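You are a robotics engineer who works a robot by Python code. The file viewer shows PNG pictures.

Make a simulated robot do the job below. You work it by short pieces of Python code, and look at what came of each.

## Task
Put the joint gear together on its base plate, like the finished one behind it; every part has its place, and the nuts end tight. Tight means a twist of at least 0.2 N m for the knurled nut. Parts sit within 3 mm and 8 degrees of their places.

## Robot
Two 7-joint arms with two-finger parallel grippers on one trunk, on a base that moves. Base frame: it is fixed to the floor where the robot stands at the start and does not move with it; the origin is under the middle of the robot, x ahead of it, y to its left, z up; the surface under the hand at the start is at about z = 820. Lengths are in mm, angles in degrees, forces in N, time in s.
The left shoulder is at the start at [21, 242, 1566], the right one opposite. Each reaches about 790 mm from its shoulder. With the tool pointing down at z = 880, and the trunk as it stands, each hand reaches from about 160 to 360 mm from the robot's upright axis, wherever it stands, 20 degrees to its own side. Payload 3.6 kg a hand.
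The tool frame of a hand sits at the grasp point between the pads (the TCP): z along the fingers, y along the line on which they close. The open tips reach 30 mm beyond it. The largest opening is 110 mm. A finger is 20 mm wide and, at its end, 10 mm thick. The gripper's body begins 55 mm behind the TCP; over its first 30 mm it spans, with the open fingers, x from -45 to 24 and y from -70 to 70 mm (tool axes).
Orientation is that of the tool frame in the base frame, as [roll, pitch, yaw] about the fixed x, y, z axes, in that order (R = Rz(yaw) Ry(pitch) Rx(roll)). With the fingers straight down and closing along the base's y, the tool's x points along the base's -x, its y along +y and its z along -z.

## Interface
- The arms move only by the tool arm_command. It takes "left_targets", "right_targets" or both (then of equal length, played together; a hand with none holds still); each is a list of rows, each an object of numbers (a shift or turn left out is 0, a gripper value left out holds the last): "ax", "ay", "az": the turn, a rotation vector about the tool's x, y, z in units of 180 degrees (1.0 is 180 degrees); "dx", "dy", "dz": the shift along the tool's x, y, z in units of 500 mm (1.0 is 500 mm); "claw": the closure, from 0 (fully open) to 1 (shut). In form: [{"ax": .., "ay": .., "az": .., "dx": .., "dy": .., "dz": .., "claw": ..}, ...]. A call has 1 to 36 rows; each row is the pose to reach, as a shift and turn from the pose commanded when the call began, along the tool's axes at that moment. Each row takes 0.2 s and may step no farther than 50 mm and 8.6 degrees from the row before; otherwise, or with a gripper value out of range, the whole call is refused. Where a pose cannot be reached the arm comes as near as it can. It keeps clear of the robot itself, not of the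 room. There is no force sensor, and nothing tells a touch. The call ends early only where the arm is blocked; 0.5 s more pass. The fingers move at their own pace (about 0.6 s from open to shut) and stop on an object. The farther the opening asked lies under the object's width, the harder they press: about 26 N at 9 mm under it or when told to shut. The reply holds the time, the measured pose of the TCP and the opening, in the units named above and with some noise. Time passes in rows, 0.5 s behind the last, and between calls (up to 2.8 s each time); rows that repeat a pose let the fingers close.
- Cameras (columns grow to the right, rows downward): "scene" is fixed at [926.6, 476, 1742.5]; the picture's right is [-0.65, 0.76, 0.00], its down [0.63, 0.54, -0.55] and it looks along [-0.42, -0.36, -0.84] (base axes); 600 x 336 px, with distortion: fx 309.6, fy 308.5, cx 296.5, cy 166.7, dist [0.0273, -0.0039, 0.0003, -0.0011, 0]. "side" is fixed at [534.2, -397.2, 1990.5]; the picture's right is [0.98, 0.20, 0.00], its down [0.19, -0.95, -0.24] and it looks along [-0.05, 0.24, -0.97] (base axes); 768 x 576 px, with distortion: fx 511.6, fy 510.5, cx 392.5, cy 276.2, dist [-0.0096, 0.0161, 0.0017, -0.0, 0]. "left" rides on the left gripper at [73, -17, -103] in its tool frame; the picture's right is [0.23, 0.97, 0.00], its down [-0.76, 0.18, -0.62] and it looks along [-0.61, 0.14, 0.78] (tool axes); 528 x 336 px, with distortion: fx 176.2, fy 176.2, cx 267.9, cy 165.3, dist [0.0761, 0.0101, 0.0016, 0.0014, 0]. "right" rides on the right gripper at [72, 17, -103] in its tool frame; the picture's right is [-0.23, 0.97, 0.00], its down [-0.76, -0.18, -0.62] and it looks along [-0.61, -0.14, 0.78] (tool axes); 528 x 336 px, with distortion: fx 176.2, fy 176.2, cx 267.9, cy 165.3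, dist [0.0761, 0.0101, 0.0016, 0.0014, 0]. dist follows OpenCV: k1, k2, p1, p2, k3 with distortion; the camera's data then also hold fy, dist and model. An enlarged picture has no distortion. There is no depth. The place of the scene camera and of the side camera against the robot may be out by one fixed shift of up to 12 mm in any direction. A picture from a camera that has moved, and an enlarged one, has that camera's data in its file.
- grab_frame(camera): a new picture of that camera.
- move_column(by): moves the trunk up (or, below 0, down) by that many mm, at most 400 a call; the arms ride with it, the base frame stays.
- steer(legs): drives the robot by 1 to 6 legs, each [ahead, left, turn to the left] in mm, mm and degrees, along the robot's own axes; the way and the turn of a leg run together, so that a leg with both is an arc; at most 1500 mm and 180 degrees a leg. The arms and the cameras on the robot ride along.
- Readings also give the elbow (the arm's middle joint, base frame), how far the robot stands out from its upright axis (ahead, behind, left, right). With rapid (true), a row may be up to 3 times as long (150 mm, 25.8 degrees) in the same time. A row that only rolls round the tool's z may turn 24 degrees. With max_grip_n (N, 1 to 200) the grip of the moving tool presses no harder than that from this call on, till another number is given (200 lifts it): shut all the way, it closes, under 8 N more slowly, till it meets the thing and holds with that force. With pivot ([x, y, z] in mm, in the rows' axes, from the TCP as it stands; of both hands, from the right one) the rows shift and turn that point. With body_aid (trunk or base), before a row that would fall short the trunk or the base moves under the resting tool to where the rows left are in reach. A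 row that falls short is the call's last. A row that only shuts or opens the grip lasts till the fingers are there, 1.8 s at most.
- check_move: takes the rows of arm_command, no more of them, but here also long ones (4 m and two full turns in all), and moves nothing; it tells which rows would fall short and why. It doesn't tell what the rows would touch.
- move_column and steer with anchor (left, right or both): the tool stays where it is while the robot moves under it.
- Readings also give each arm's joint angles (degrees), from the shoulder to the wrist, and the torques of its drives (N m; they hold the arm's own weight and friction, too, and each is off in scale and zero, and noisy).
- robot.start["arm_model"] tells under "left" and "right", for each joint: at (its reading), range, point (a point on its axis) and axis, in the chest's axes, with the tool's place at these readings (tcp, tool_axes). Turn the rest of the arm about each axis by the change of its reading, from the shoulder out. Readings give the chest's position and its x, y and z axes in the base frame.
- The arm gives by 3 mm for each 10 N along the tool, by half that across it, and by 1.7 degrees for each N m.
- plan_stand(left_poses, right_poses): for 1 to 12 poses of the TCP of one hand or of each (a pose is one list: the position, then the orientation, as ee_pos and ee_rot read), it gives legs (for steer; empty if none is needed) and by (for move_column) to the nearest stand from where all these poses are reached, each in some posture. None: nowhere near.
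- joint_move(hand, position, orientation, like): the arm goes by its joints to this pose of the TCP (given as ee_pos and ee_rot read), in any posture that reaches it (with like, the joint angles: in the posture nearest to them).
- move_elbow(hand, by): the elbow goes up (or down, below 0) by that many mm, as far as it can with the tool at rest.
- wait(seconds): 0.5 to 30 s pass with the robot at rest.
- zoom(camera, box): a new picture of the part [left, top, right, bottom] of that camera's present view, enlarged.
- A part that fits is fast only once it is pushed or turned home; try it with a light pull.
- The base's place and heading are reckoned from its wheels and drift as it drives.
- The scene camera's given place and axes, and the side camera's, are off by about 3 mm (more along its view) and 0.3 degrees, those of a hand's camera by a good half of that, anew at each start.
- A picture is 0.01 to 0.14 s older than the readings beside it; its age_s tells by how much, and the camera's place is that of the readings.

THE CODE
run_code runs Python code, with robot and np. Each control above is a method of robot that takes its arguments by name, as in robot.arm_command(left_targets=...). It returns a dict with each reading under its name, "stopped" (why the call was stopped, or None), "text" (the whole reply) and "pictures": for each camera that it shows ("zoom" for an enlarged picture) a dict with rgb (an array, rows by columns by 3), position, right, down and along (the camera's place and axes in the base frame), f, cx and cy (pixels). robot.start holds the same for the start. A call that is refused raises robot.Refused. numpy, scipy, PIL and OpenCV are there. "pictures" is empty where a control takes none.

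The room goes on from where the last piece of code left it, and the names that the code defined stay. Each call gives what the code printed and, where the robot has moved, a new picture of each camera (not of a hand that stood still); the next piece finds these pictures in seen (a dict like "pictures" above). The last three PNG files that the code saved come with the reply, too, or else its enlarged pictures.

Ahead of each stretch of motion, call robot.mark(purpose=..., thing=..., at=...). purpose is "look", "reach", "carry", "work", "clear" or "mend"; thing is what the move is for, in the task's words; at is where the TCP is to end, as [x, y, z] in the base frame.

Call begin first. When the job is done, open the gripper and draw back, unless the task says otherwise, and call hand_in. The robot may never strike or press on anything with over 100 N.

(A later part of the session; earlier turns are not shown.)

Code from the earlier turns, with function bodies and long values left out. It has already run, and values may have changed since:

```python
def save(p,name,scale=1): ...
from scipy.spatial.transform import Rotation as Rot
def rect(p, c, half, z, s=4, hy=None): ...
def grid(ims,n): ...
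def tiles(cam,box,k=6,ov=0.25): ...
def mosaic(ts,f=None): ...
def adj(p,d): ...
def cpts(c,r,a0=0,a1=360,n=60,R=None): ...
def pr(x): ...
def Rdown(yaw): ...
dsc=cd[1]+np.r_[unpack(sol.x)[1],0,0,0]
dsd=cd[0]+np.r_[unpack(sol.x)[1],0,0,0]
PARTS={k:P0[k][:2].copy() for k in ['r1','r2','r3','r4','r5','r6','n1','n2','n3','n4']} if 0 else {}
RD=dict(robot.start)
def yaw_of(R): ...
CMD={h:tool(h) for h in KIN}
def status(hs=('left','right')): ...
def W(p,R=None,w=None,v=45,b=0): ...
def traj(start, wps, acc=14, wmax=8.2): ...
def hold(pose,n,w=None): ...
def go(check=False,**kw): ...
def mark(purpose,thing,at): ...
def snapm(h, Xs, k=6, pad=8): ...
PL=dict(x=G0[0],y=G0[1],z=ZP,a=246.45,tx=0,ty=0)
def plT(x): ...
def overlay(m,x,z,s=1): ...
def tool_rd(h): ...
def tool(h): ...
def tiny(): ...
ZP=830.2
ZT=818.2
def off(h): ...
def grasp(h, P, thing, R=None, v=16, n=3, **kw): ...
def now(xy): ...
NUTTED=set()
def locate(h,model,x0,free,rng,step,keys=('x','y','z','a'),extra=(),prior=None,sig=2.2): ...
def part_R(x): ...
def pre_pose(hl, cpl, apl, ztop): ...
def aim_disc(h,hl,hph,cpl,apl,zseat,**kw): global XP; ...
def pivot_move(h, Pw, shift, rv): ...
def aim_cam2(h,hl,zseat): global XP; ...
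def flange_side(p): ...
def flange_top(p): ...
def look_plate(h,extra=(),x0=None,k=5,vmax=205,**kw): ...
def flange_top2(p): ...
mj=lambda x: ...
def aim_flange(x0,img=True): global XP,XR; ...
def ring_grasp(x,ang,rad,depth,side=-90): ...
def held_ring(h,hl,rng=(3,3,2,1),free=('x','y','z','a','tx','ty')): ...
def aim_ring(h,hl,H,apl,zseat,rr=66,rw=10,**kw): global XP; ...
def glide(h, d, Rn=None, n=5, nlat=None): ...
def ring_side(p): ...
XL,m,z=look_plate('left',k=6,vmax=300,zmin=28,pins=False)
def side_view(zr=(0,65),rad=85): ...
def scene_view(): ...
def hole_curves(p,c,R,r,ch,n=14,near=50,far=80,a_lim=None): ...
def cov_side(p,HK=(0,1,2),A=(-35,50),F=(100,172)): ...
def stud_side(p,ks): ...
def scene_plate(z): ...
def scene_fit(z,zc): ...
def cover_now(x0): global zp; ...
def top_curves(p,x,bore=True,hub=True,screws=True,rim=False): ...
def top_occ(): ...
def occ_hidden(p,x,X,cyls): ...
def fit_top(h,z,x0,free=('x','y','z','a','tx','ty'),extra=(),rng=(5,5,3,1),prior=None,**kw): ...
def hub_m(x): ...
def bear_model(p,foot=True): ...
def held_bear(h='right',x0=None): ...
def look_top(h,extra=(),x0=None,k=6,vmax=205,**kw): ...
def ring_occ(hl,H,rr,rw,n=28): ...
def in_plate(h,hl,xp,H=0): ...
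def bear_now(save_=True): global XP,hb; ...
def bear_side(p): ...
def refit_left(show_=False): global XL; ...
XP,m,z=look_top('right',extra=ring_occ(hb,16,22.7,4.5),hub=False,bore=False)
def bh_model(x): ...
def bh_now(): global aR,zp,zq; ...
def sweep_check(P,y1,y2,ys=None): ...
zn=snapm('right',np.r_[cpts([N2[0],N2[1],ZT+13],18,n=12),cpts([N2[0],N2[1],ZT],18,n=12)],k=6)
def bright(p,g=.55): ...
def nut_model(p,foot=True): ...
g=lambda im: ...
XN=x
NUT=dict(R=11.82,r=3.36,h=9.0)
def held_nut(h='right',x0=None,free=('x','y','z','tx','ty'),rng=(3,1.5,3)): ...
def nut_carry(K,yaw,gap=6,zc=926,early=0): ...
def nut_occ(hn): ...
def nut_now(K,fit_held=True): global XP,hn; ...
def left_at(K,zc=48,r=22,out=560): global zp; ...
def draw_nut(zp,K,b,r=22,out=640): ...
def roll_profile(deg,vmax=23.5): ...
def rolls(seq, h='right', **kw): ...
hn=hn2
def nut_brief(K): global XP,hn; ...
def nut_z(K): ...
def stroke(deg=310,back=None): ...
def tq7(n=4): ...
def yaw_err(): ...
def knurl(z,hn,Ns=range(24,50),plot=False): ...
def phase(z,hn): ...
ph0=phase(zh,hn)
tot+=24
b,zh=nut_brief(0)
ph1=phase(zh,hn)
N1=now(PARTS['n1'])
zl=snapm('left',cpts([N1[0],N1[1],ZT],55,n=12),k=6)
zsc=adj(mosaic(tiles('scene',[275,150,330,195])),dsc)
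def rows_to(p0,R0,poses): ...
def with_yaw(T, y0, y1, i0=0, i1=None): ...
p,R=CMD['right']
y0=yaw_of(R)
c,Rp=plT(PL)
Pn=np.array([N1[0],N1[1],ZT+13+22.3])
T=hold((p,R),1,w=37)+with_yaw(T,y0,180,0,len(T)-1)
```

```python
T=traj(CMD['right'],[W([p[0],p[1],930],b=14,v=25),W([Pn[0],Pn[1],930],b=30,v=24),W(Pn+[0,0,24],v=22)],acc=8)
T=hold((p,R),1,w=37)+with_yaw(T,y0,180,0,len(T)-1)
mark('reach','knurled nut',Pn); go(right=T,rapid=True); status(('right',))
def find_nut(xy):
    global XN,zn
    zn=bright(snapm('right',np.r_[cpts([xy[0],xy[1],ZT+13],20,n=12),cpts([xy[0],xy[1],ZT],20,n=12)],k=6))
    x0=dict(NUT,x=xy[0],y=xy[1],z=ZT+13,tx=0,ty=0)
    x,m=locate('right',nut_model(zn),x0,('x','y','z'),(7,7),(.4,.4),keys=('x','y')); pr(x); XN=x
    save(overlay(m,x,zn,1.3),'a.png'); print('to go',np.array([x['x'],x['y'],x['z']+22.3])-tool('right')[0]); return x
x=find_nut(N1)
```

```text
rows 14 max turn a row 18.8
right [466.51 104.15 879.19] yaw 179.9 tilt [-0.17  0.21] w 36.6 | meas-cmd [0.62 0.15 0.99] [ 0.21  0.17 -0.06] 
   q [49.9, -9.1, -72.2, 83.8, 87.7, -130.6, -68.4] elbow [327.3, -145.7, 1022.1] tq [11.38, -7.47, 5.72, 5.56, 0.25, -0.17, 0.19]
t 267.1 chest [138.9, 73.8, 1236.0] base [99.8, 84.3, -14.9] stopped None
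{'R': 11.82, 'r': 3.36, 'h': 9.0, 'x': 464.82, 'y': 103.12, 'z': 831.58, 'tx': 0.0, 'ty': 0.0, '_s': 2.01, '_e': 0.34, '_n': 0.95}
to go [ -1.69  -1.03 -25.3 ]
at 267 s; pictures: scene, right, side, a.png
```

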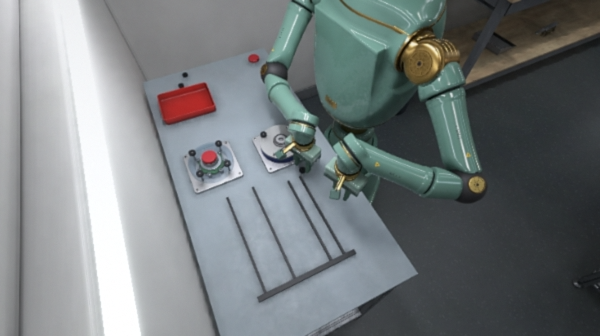

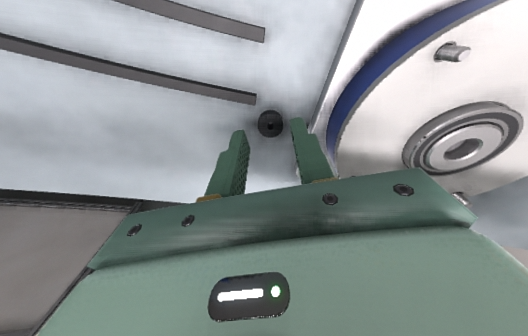

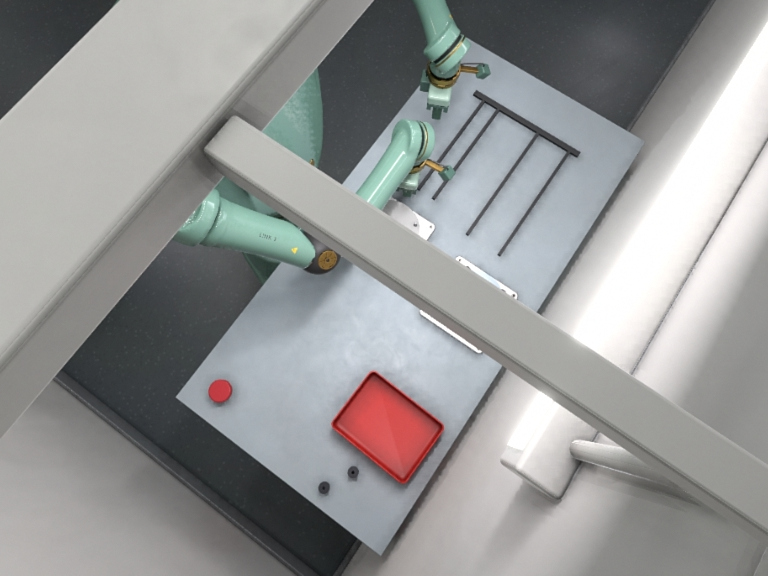

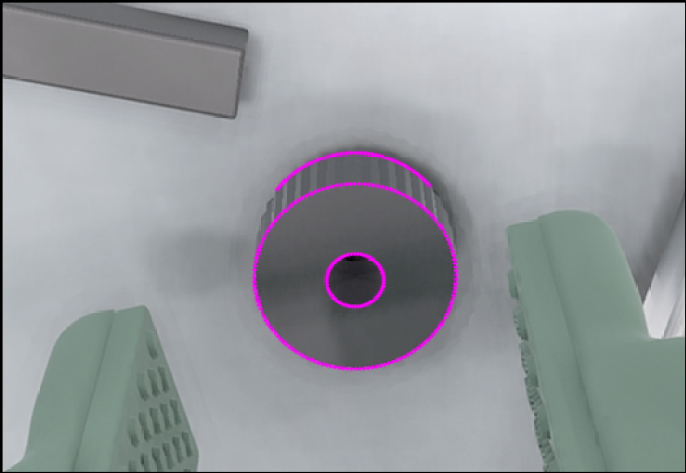

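```python
def grip_nut():
    global hn
    p,R=tool('right'); P=np.array([XN['x'],XN['y'],XN['z']+22.3]); P[:2]=p[:2]+.8*(P[:2]-p[:2])
    grasp('right',P,'knurled nut',n=1)
    hn,m,z=held_nut(); save(overlay(m,hn,z,1.2),'a.png'); status(('right',))
grip_nut()
```

```text
grip 22.9 at [465.91 103.51 853.45]
{'R': 11.82, 'r': 3.36, 'h': 9.0, 'x': 0.06, 'y': -0.14, 'z': -21.28, 'tx': -0.13, 'ty': -0.05, '_s': 1.93, '_e': 0.36, '_n': 0.72}
right [465.91 103.51 853.45] yaw 179.9 tilt [-0.07 -0.15] w 22.9 | meas-cmd [1.37 0.33 0.56] [-0.15  0.07 -0.14] 
   q [47.7, -9.1, -73.2, 81.0, 82.0, -125.6, -73.1] elbow [317.8, -144.7, 1013.3] tq [11.3, -7.79, 5.85, 5.73, 0.21, -0.09, 0.12]
t 268.8 chest [139.0, 73.9, 1236.0] base [99.8, 84.3, -14.9] stopped None
at 269 s; pictures: scene, right, side, a.png
```

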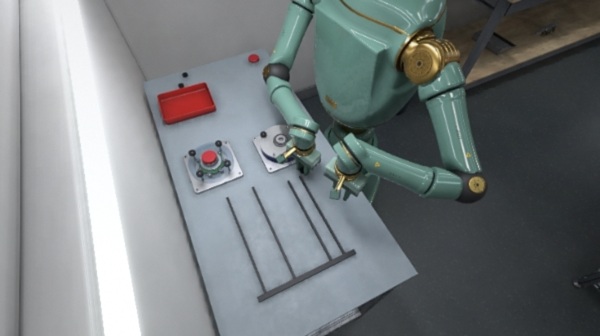

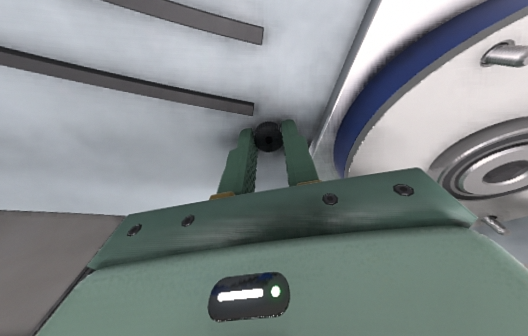

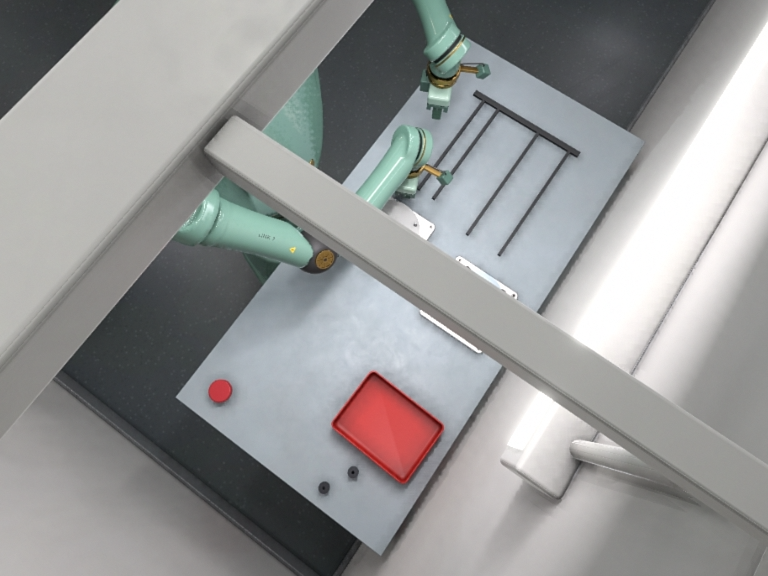

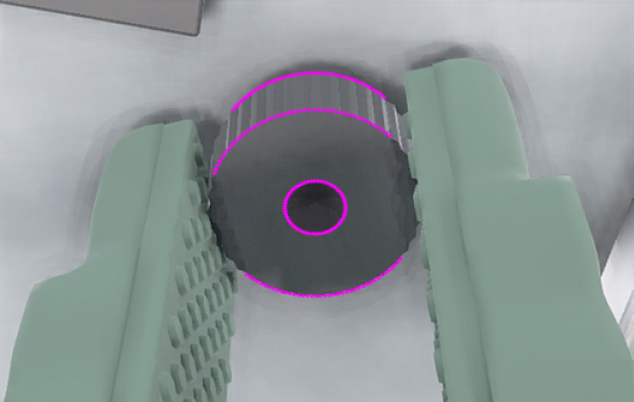

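```python
K=2; c,Rp=plT(PL)
T,tgt=nut_carry(2,262,gap=5,early=.45)
for q in T: print((Rp.T@(q[0]+off('right')-c)).round(0),round(yaw_of(q[1])))
mark('carry','knurled nut',tgt-[0,0,13]); go(right=T)
b=nut_now(2)
LSTUD=[1,3]
zp=left_at(2); save(draw_nut(zp,2,b,out=480),'b.png')
```

```text
[-123.  -25.   25.] -179
[-123.  -25.   32.] -175
[-123.  -25.   43.] -169
[-123.  -25.   59.] -162
[-122.  -26.   73.] -154
[-117.  -27.   84.] -146
[-110.  -29.   91.] -138
[-101.  -31.   95.] -130
[-89. -34.  96.] -122
[-75. -38.  96.] -115
[-62. -41.  96.] -107
[-53. -44.  95.] -101
[-48. -45.  91.] -98
[-48. -45.  84.] -98
{'R': 11.82, 'r': 3.36, 'h': 9.0, 'x': 0.08, 'y': -0.14, 'z': -21.34, 'tx': -0.19, 'ty': 0.16, '_s': 2.12, '_e': 0.46, '_n': 0.74}
{'x': 439.56, 'y': -22.46, 'z': 830.71, 'a': 246.22, 'tx': 0.02, 'ty': -0.02, '_s': 3.77, '_e': 0.13, '_n': 0.66}
nut bottom against stud [-1.52 -1.17 50.84] lean [-0.17  0.33]
right [415.49  41.04 915.91] yaw -97.9 tilt [-0.18 -0.19] w 22.9 | meas-cmd [ 0.11 -1.04  1.24] [-0.19  0.18  0.09] 
   q [54.8, 4.9, -76.5, 107.9, 105.3, -139.5, -131.7] elbow [332.9, -222.6, 1030.6] tq [10.72, -5.54, 7.08, 4.29, 0.12, 0.0, 0.15]
t 272.2 chest [139.7, 74.5, 1236.0] base [99.8, 84.3, -14.9] stopped None
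{'x': 437.84, 'y': -19.71, 'z': 829.87, 'a': 245.36, 'tx': 0.83, 'ty': 0.16, '_s': 2.87, '_e': 0.29, '_n': 0.83}
at 272 s; pictures: scene, right, side, a.png, b.png
```

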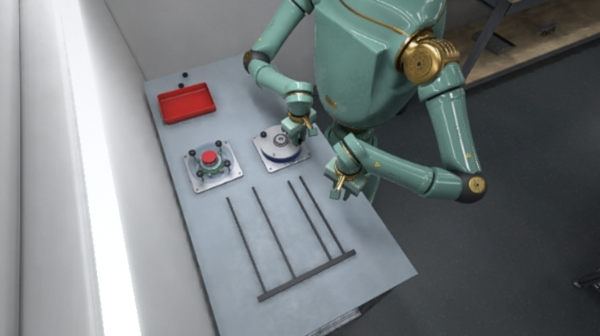

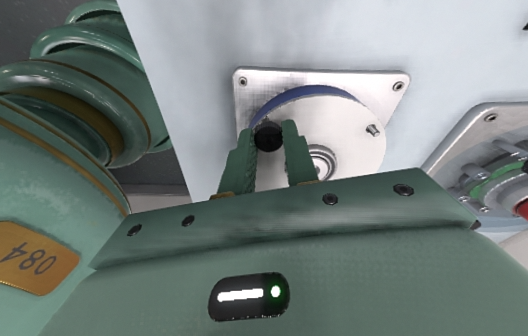

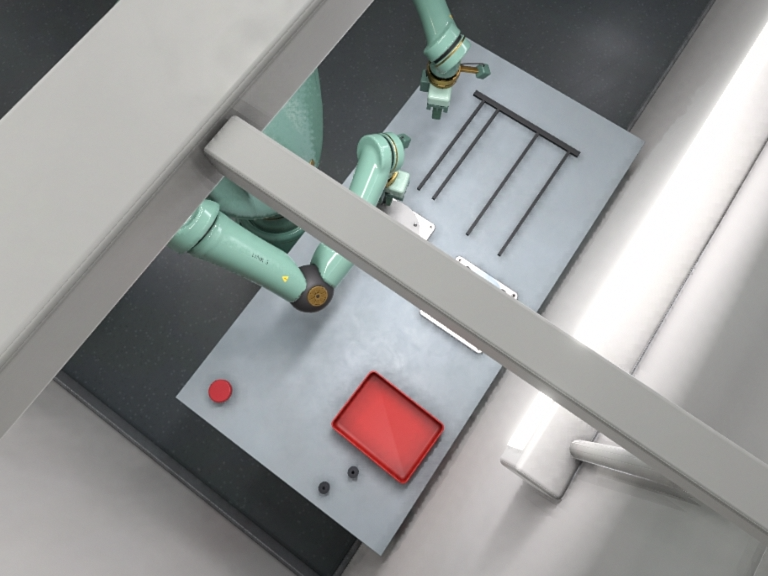

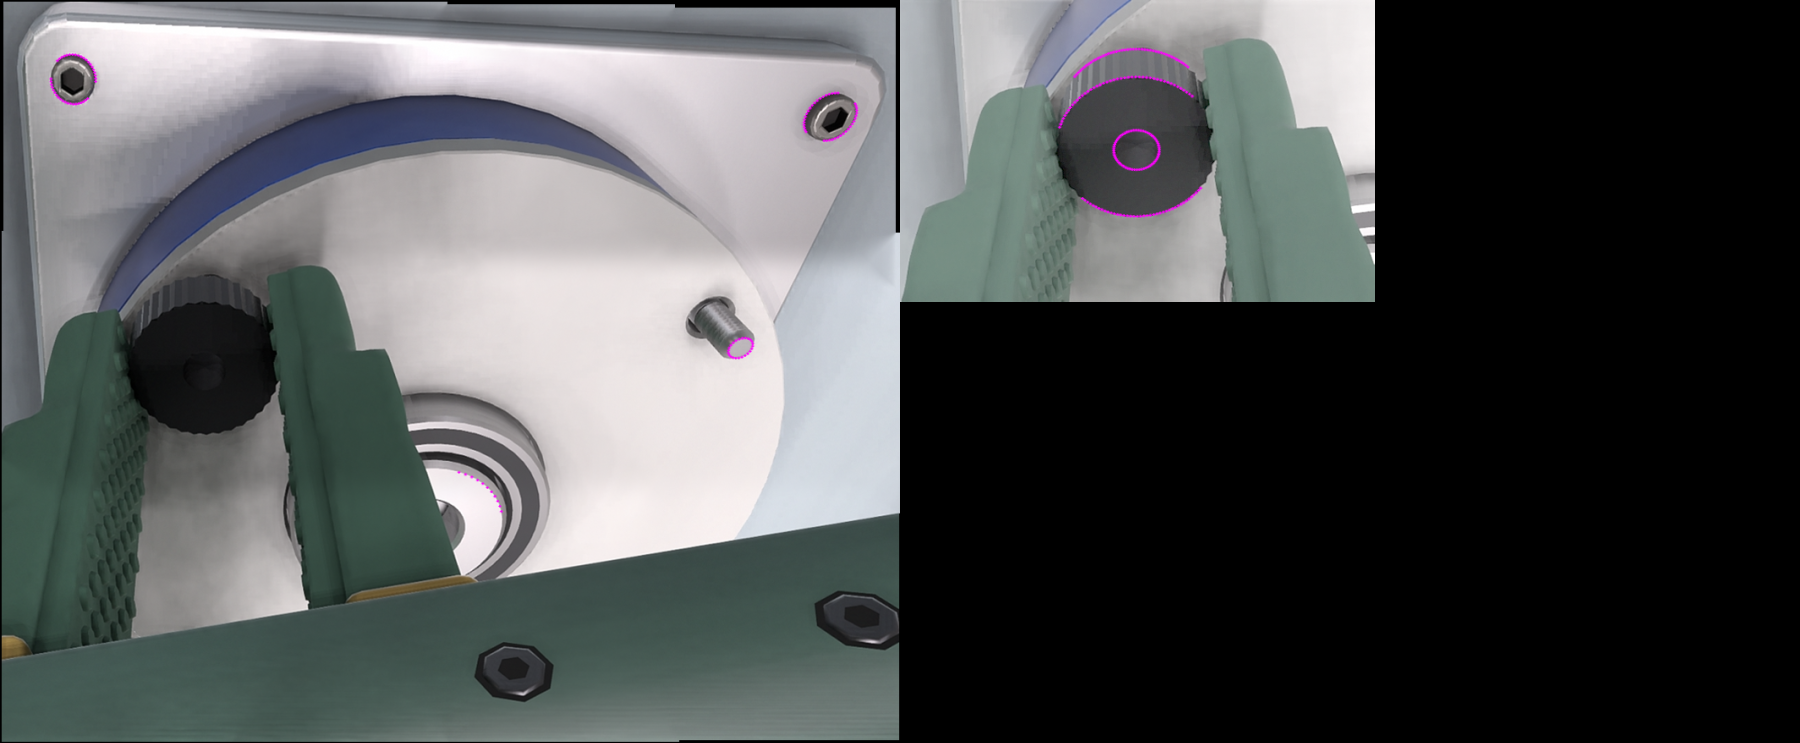

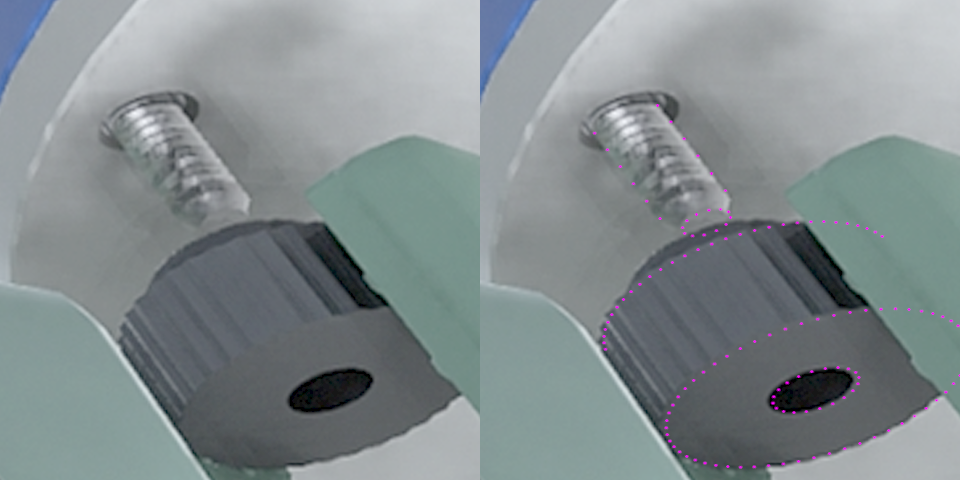

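```python
XL.update(a=246.15,tx=-.1,ty=0.,z=831.2)
def nut_on(K,b,k=.72,push=1.8):
    c,Rp=plT(XP); p,R=CMD['right']; D=b[2]-37.85+push; e=-k*np.array([b[0],b[1],0])
    mark('carry','knurled nut',tool('right')[0]+Rp@[-b[0],-b[1],-(b[2]-37.85)])
    gap=b[2]-46
    zs=[.15*gap,.5*gap,gap-.3]+list(np.linspace(gap-.3,D,6)[1:]); zs[-2]+=.6; fs=[.35,.85]+[1]*6
    go(right=[(p+Rp@(e*f+[0,0,-z_]),R,None) for f,z_ in zip(fs,zs)])
nut_on(2,b); b,zh=nut_brief(2); print(nut_z(2)); status(('right',))
```

```text
nut bottom [-0.01 -0.06 37.74] lean [0.2 0.2] in hand [  0.33  -0.22 -21.6 ] fit 0.13 w 22.9 j7 -134.3 tq [8.2, -5.3, 5.35, 4.02, 0.13, 0.39, 0.12] t 274.2
37.81121279883786
right [414.89  41.13 903.33] yaw -97.9 tilt [-0.13 -0.31] w 22.9 | meas-cmd [-0.83  0.39  3.45] [-0.31  0.13  0.09] 
   q [52.5, 5.1, -76.2, 106.8, 101.9, -138.6, -134.3] elbow [321.2, -225.3, 1020.1] tq [8.2, -5.3, 5.35, 4.02, 0.13, 0.39, 0.12]
t 274.2 chest [139.3, 74.2, 1236.1] base [99.8, 84.2, -14.9] stopped None
at 274 s; pictures: scene, right, side, a.png
```

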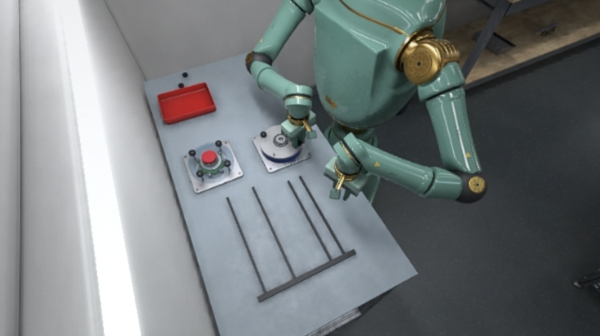

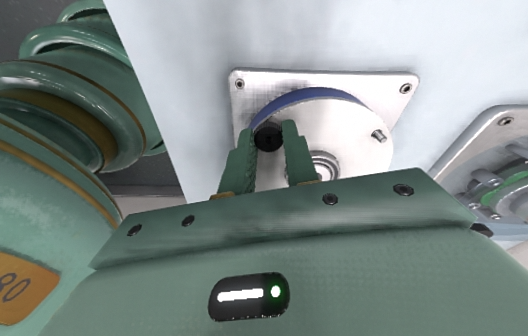

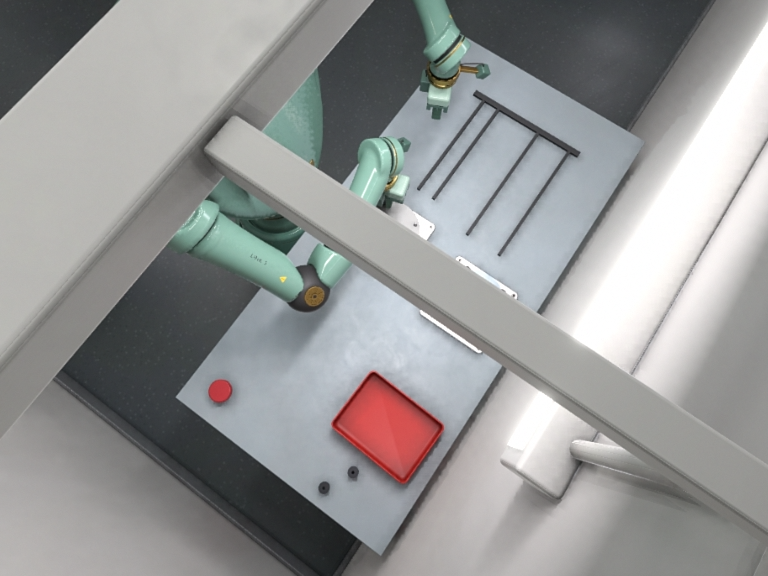

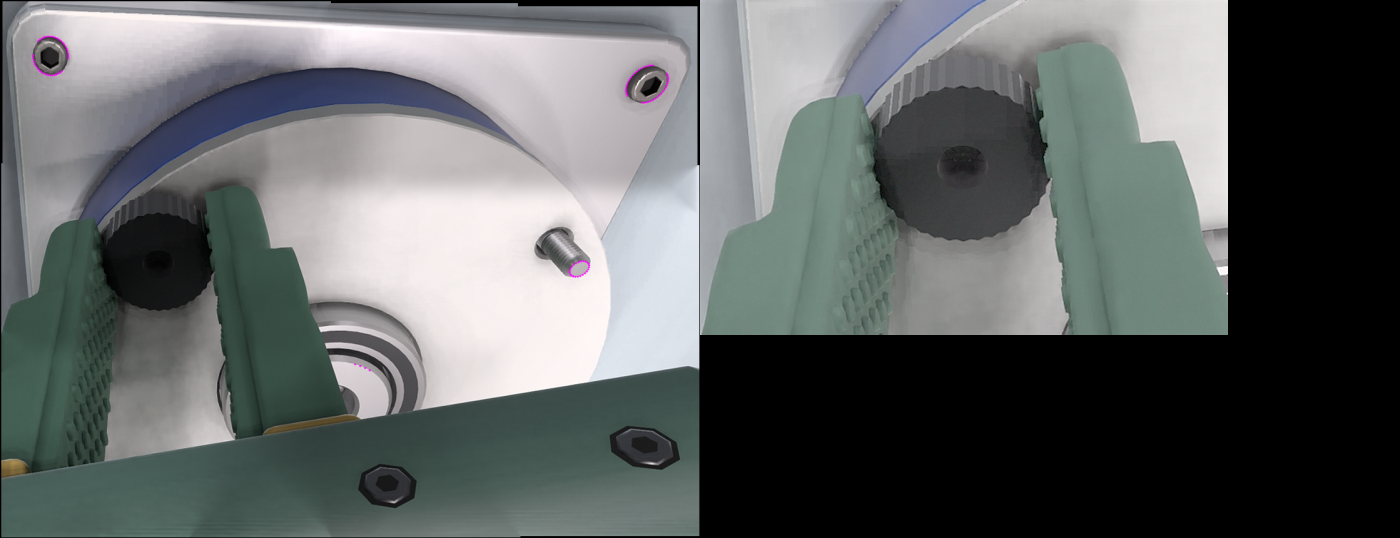

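```python
def run_down(K,first):
    global tot,zh,b
    mark('work','knurled nut',tool('right')[0]+[0,0,-4]); zs=[nut_z(K)]
    r=rolls([(a,0,None) for a in roll_profile(first)]); tot=first
    for i in range(4):
        b,zh=nut_brief(K); zs.append(nut_z(K)); print('   turned',tot,'z',round(zs[-1],2))
        if r['stopped'] or abs(hn['x'])>2.5 or abs(tq7()-.175)>.14 or zs[-1]>37.85-tot/360+.75: print('check'); return
        if i<3: r=stroke(); tot+=310
run_down(2,290)
```

```text
nut bottom [ 0.08 -0.06 37.02] lean [-0.   0.3] in hand [  0.4   -0.21 -21.59] fit 0.17 w 22.9 j7 150.1 tq [10.52, -4.04, 7.42, 4.03, 0.75, 0.32, 0.2] t 277.4
   turned 290 z 37.06
nut bottom [ 0.08 -0.03 36.17] lean [0.1 0.4] in hand [  1.15  -0.19 -19.99] fit 0.17 w 22.6 j7 149.9 tq [13.03, -3.6, 7.52, 3.37, 0.45, -0.33, 0.2] t 285.1
   turned 600 z 36.31
nut bottom [ 0.1  -0.01 35.24] lean [-0.2  0.2] in hand [  0.35  -0.2  -21.22] fit 0.17 w 22.6 j7 149.7 tq [12.99, -4.48, 8.5, 4.82, 0.64, 0.22, 0.18] t 292.7
   turned 910 z 35.34
nut bottom [ 0.19  0.07 34.16] lean [-0.3  0.4] in hand [  1.44  -0.25 -22.92] fit 0.16 w 22.9 j7 149.7 tq [13.4, -4.01, 8.65, 3.06, 0.09, -0.05, 0.19] t 300.4
   turned 1220 z 34.48
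at 300 s; pictures: scene, right, side, a.png
```

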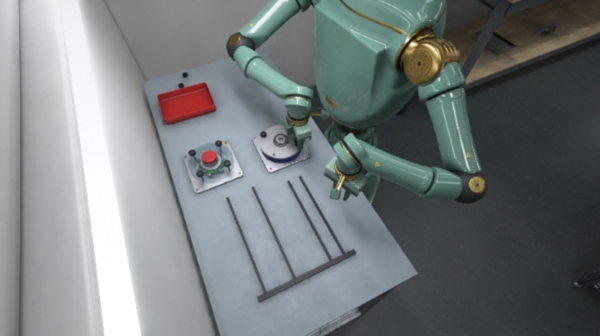

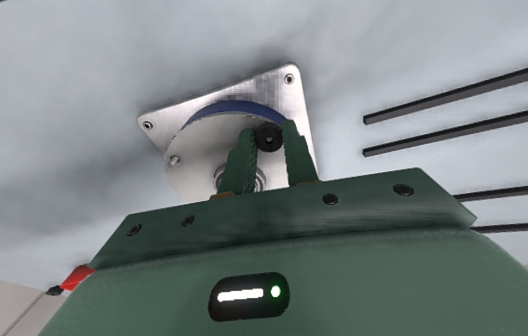

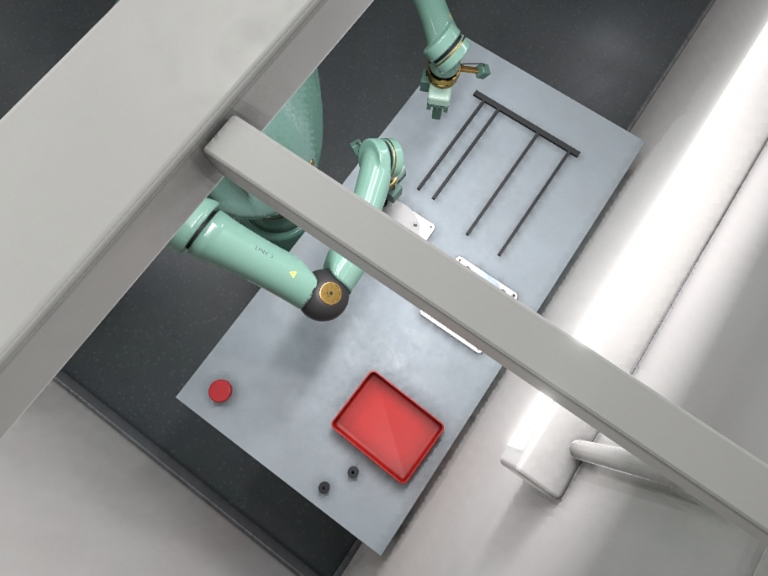

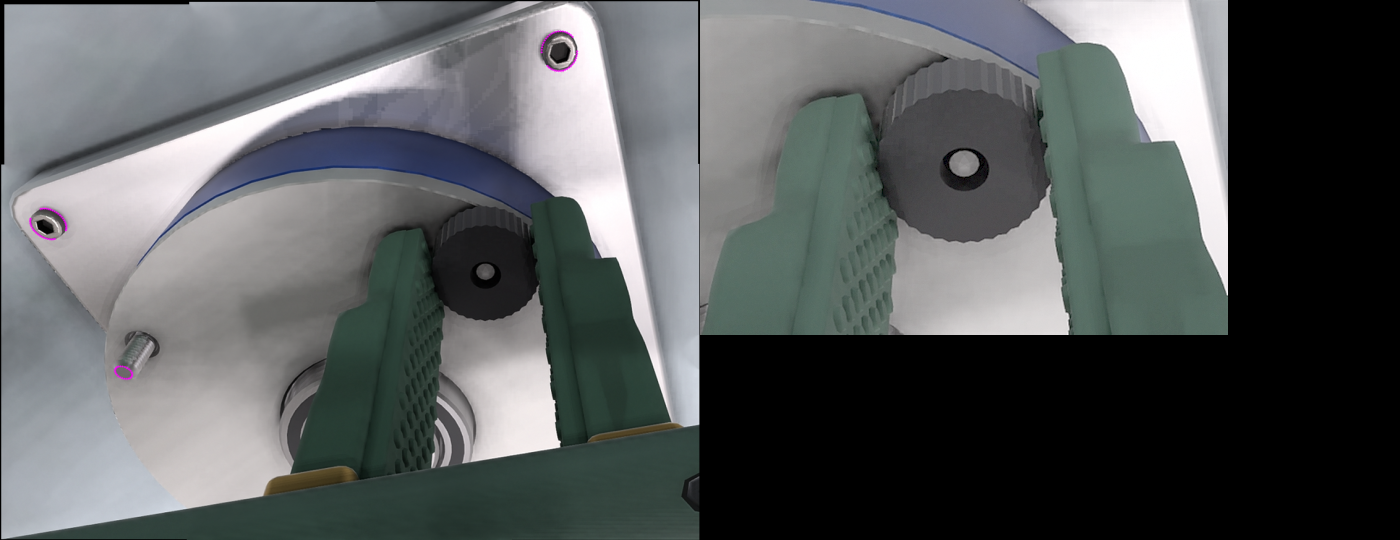

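```python
def tighten(K,seat=1480):
    global tot,zh,b
    d=seat-tot; stroke(d,back=min(310,d+45)); tot+=d
    b,zh=nut_brief(K); ph0=phase(zh,hn); j0=RD['right_joint angles'][6]; y0=yaw_of(tool_rd('right')[1])
    rolls([(a,0,None) for a in (9,18,24)]); tot+=24
    b,zh=nut_brief(K); ph1=phase(zh,hn)
    print('turned',tot,'z',round(nut_z(K),2),'torque over idle',round(tq7()-.175,2),'lag',round(yaw_err(),2),'knurl phase change in hand (mod 10; 4 = full slip, 0 = none)',round((ph1[0]-ph0[0])%10,2),'strength',round(ph0[1],1),round(ph1[1],1))
tighten(2)
```

```text
nut bottom [ 0.16 -0.04 33.79] lean [-0.5  0.5] in hand [  1.71  -0.19 -23.19] fit 0.22 w 22.2 j7 104.9 tq [11.17, -3.98, 6.81, 2.15, 0.03, -0.07, 0.33] t 307.6
nut bottom [-0.   -0.07 33.95] lean [0.  0.5] in hand [  1.55  -0.19 -22.69] fit 0.16 w 22.7 j7 128.7 tq [12.26, -3.86, 7.74, 2.4, 0.07, -0.21, 0.18] t 308.7
turned 1504 z 34.0 torque over idle 0.01 lag 0.1 knurl phase change in hand (mod 10; 4 = full slip, 0 = none) 2.36 strength 9.5 8.9
at 309 s; pictures: scene, right, side, a.png
```

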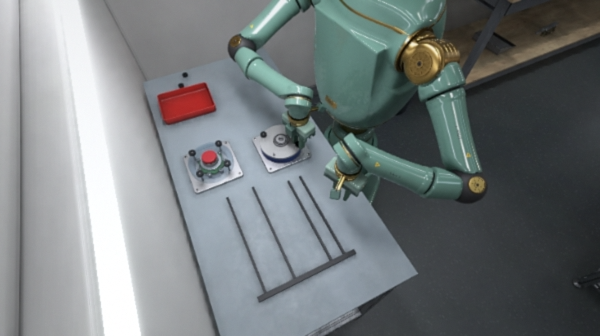

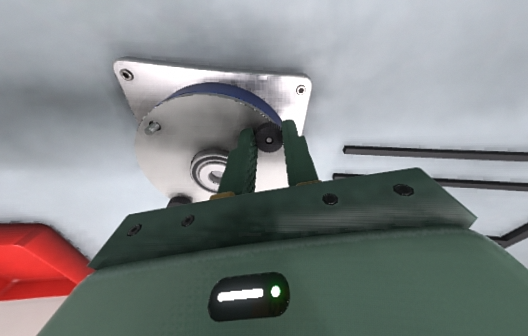

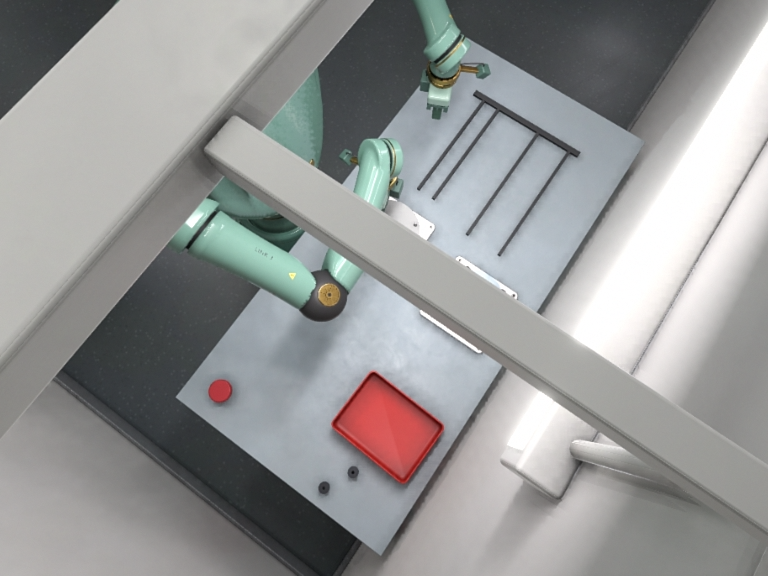

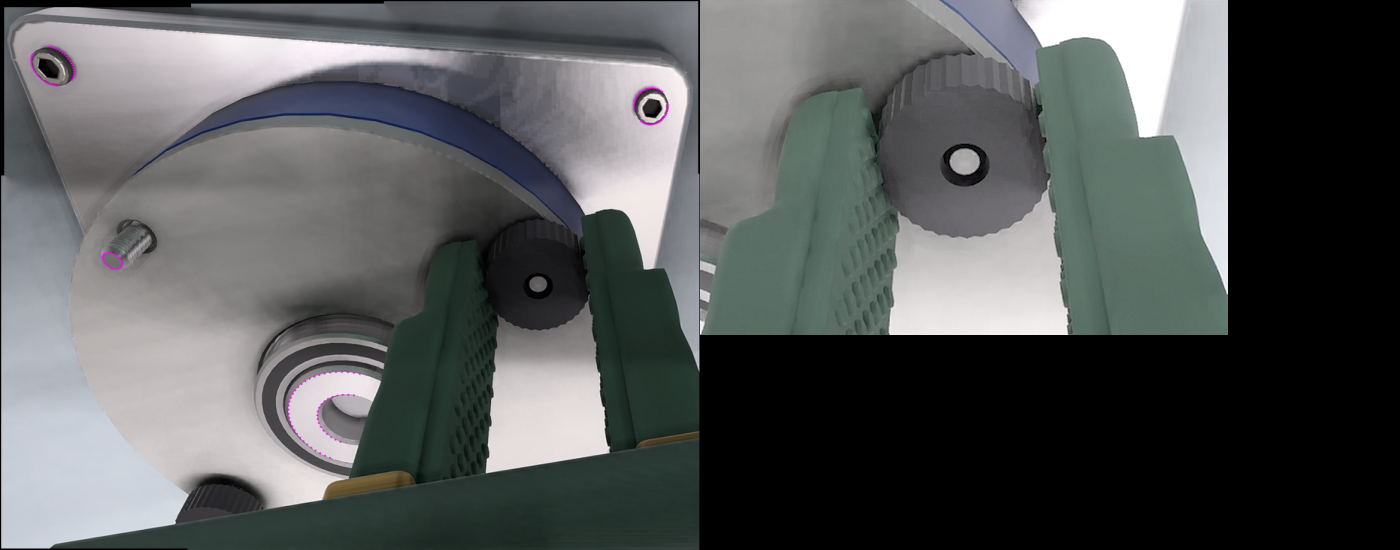

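```python
def twist(K,angles):
    global zh,b,tot
    ph0=phase(zh,hn); y0=yaw_of(tool('right')[1])
    rolls([(a,0,None) for a in angles]); tot+=angles[-1]
    b,zh=nut_brief(K); ph1=phase(zh,hn); dy=(y0-yaw_of(tool('right')[1]))%360
    print('hand turned %.1f, nut turned (mod 10) %.2f, torque over idle %.2f, lag %.2f'%(dy,(dy-(ph1[0]-ph0[0])+2)%10-2,tq7()-.175,yaw_err()))
twist(2,(4,8,11,13,14,14.5))
```

```text
nut bottom [ 0.05 -0.09 33.93] lean [0.  0.6] in hand [  0.55  -0.2  -22.58] fit 0.2 w 22.7 j7 142.3 tq [12.29, -3.25, 8.27, 2.38, 0.06, 0.13, 0.4] t 310.0
hand turned 14.0, nut turned (mod 10) 0.64, torque over idle 0.23, lag 0.60
at 310 s; pictures: scene, right, side, a.png
```

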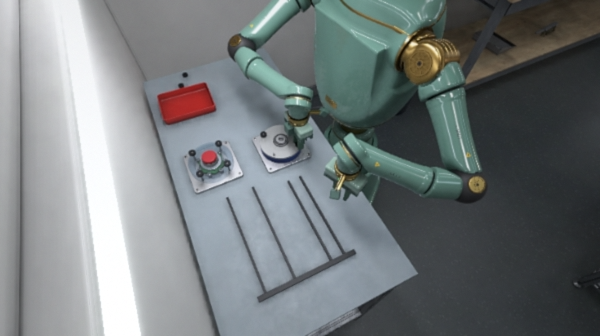

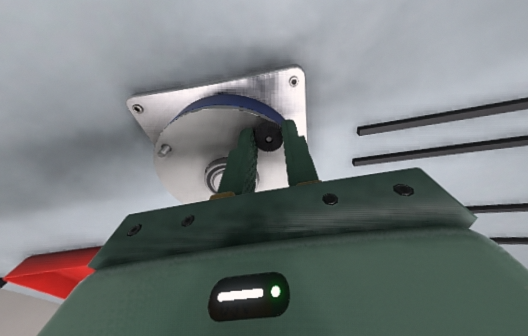

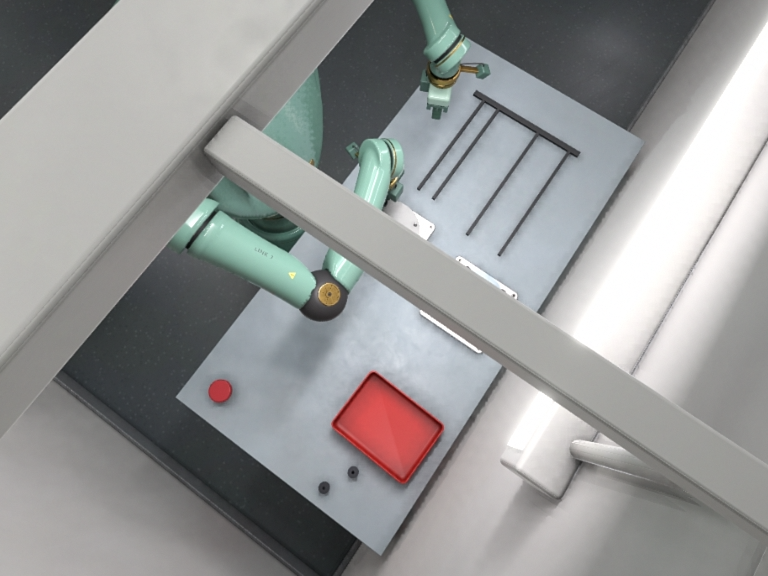

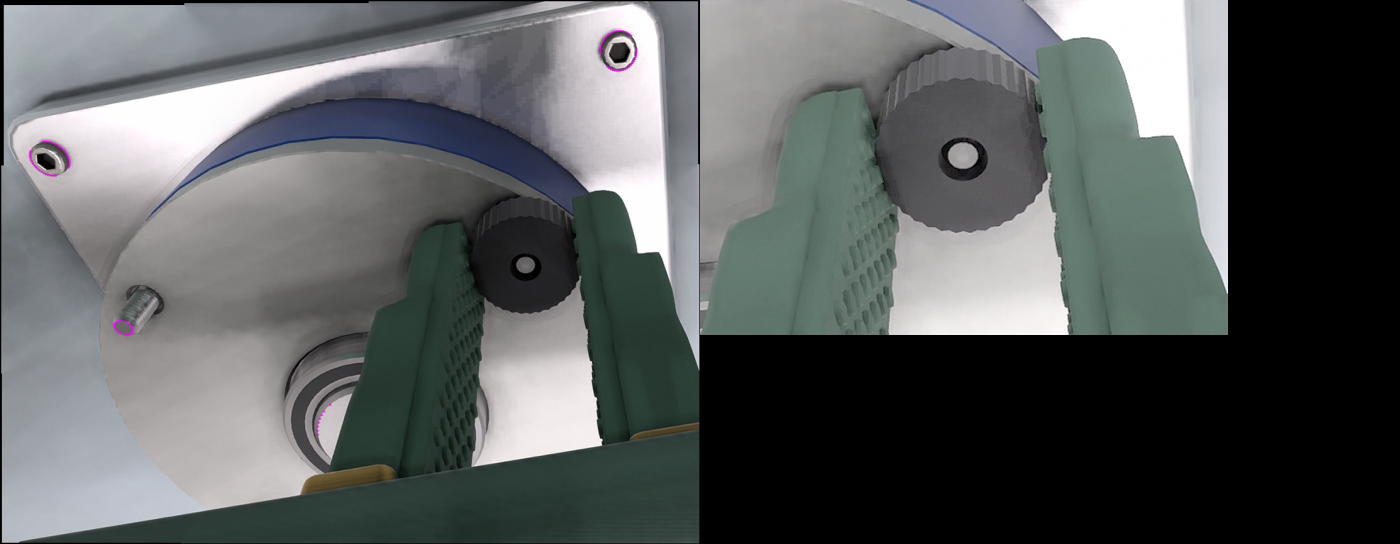

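```python
NUTTED.add(2)
N3=now(PARTS['n3']); N4=now(PARTS['n4']); print(N3,N4)
def to_nut(xy,yaw,zc=930,check=False):
    p,R=CMD['right']; Pn=np.array([xy[0],xy[1],ZT+13+22.3]); y0=yaw_of(R)
    T=traj(CMD['right'],[W([p[0],p[1],zc],b=14),W([Pn[0],Pn[1],zc],b=36,v=40),W(Pn+[0,0,24],v=25)],acc=10)
    T=hold((p,R),1,w=38)+with_yaw(T,y0,yaw,0,len(T)-1)
    if check: return go(right=T+[(Pn-[0,0,3],Rdown(yaw),None)],check=True)
    mark('reach','knurled nut',Pn); return go(right=T)
print(yaw_of(CMD['right'][1]))
to_nut(N3,105,check=True); to_nut(N4,105,check=True)
zs_=adj(mosaic(tiles('side',[290,380,440,510])),dsd); save(rect(zs_,[470,-540],110,817.5+15,s=3.5),'a.png')
```

```text
[ 471.15 -558.61] [ 417.25 -600.61]
-21.499999999999776
rows 21 max turn a row 7.0
23 rows: every row is in reach
rows 22 max turn a row 6.6
24 rows: every row is in reach
at 310 s; pictures: scene, side, a.png
```

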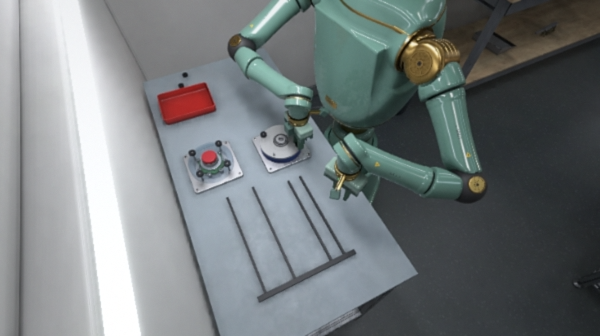

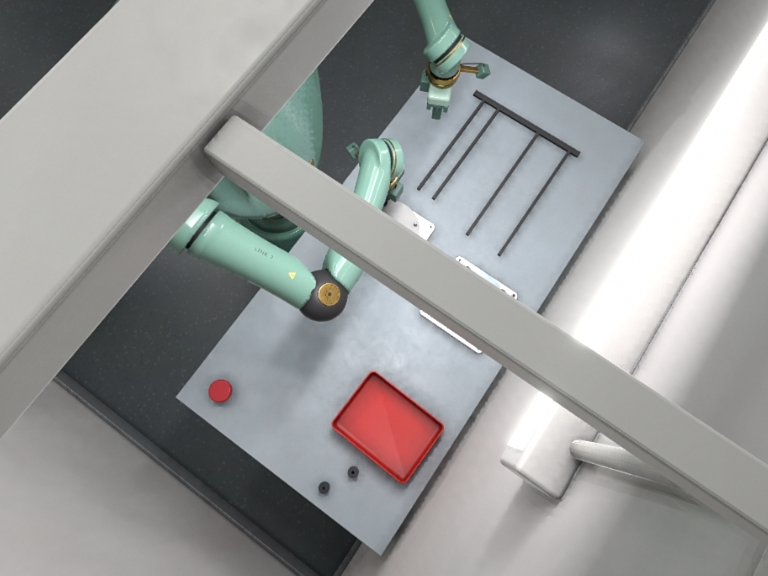

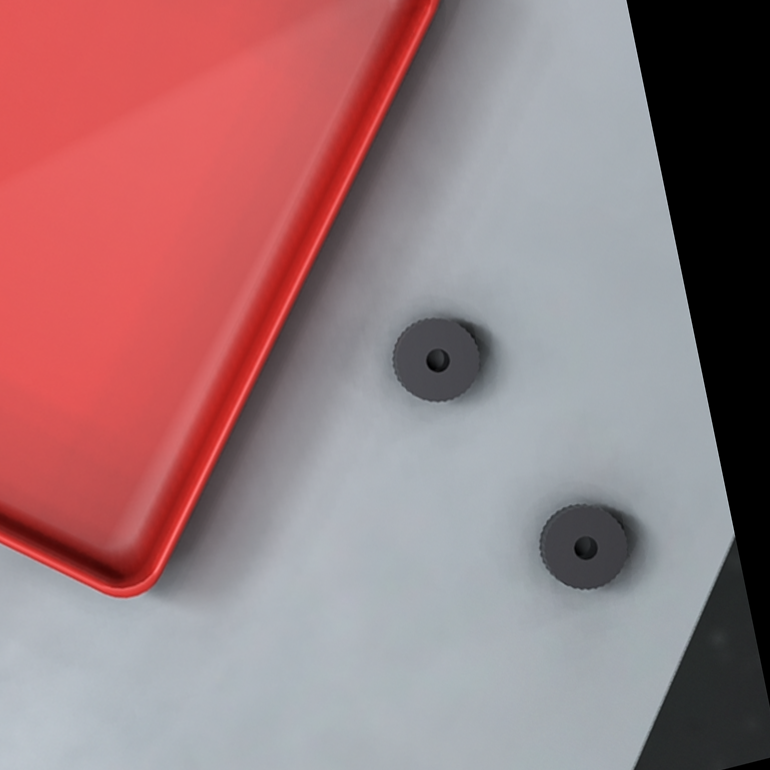

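```python
to_nut(N3,100); status(('right',)); x=find_nut(N3)
```

```text
rows 21 max turn a row 6.7
right [ 470.27 -558.55  878.32] yaw 100.1 tilt [-0.15 -0.21] w 37.9 | meas-cmd [-0.89  0.06  0.13] [-0.21  0.15  0.12] 
   q [59.7, 50.9, -52.9, 50.4, 98.1, -98.0, -91.1] elbow [217.6, -431.4, 1117.6] tq [14.36, 3.98, 6.51, 2.87, 0.1, 0.03, 0.15]
t 315.1 chest [138.9, 73.7, 1235.3] base [99.8, 84.3, -14.9] stopped None
{'R': 11.82, 'r': 3.36, 'h': 9.0, 'x': 471.18, 'y': -557.9, 'z': 832.1, 'tx': 0.0, 'ty': 0.0, '_s': 2.39, '_e': 0.37, '_n': 0.99}
to go [  0.91   0.65 -23.92]
at 315 s; pictures: scene, right, side, a.png
```

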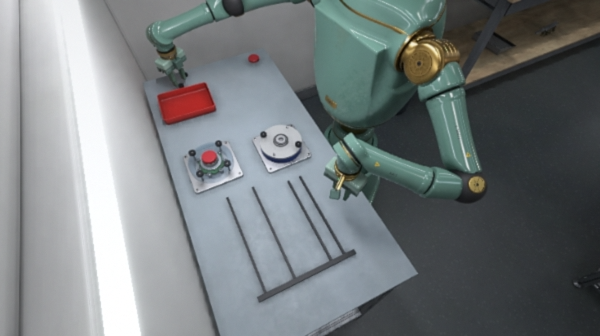

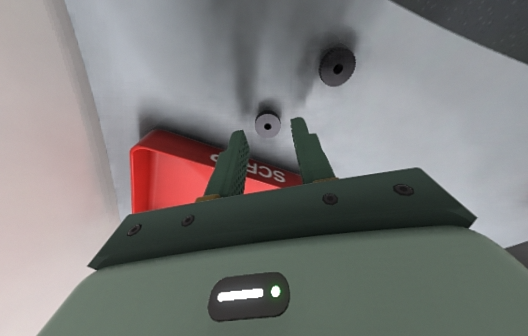

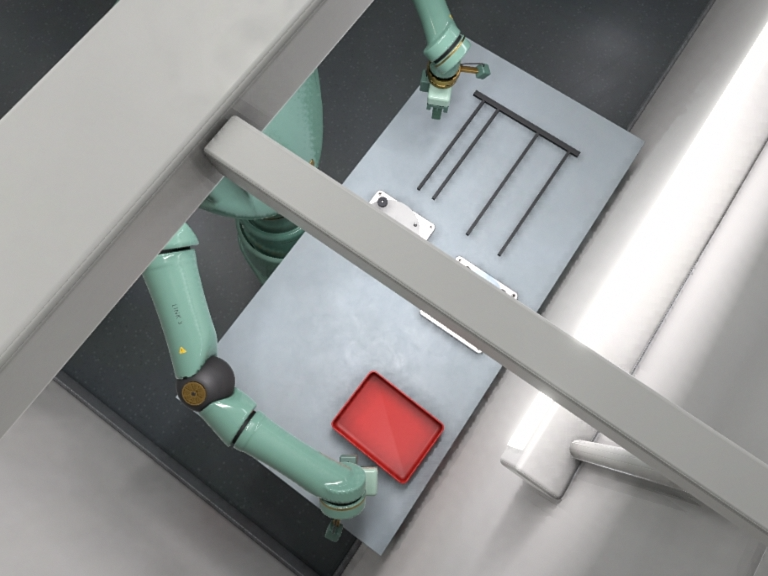

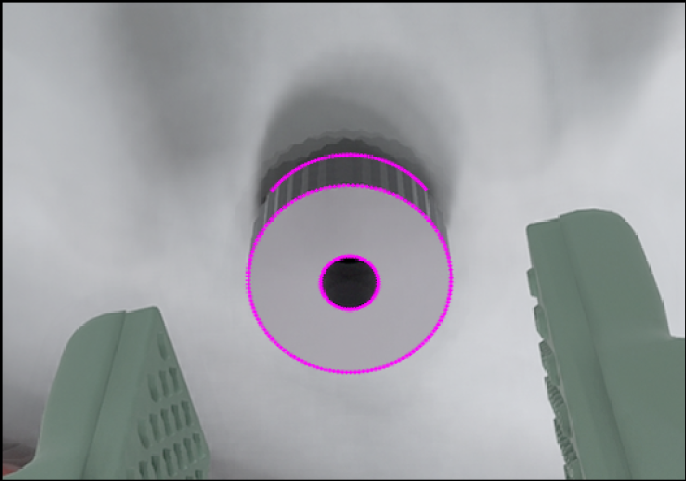

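```python
grip_nut()
```

```text
grip 22.6 at [ 471.41 -558.24  855.27]
{'R': 11.82, 'r': 3.36, 'h': 9.0, 'x': 1.31, 'y': -0.3, 'z': -22.57, 'tx': 0.29, 'ty': -0.34, '_s': 2.52, '_e': 0.37, '_n': 0.72}
right [ 471.41 -558.24  855.27] yaw 100.1 tilt [-0.36 -0.08] w 22.6 | meas-cmd [-0.47 -0.15  1.  ] [-0.08  0.36  0.1 ] 
   q [58.8, 48.1, -52.8, 45.3, 95.7, -94.3, -94.9] elbow [226.3, -424.5, 1112.9] tq [14.39, 4.12, 6.15, 2.79, 0.15, -0.04, 0.15]
t 316.7 chest [139.2, 73.7, 1235.3] base [99.8, 84.3, -14.9] stopped None
at 317 s; pictures: scene, right, side, a.png
```

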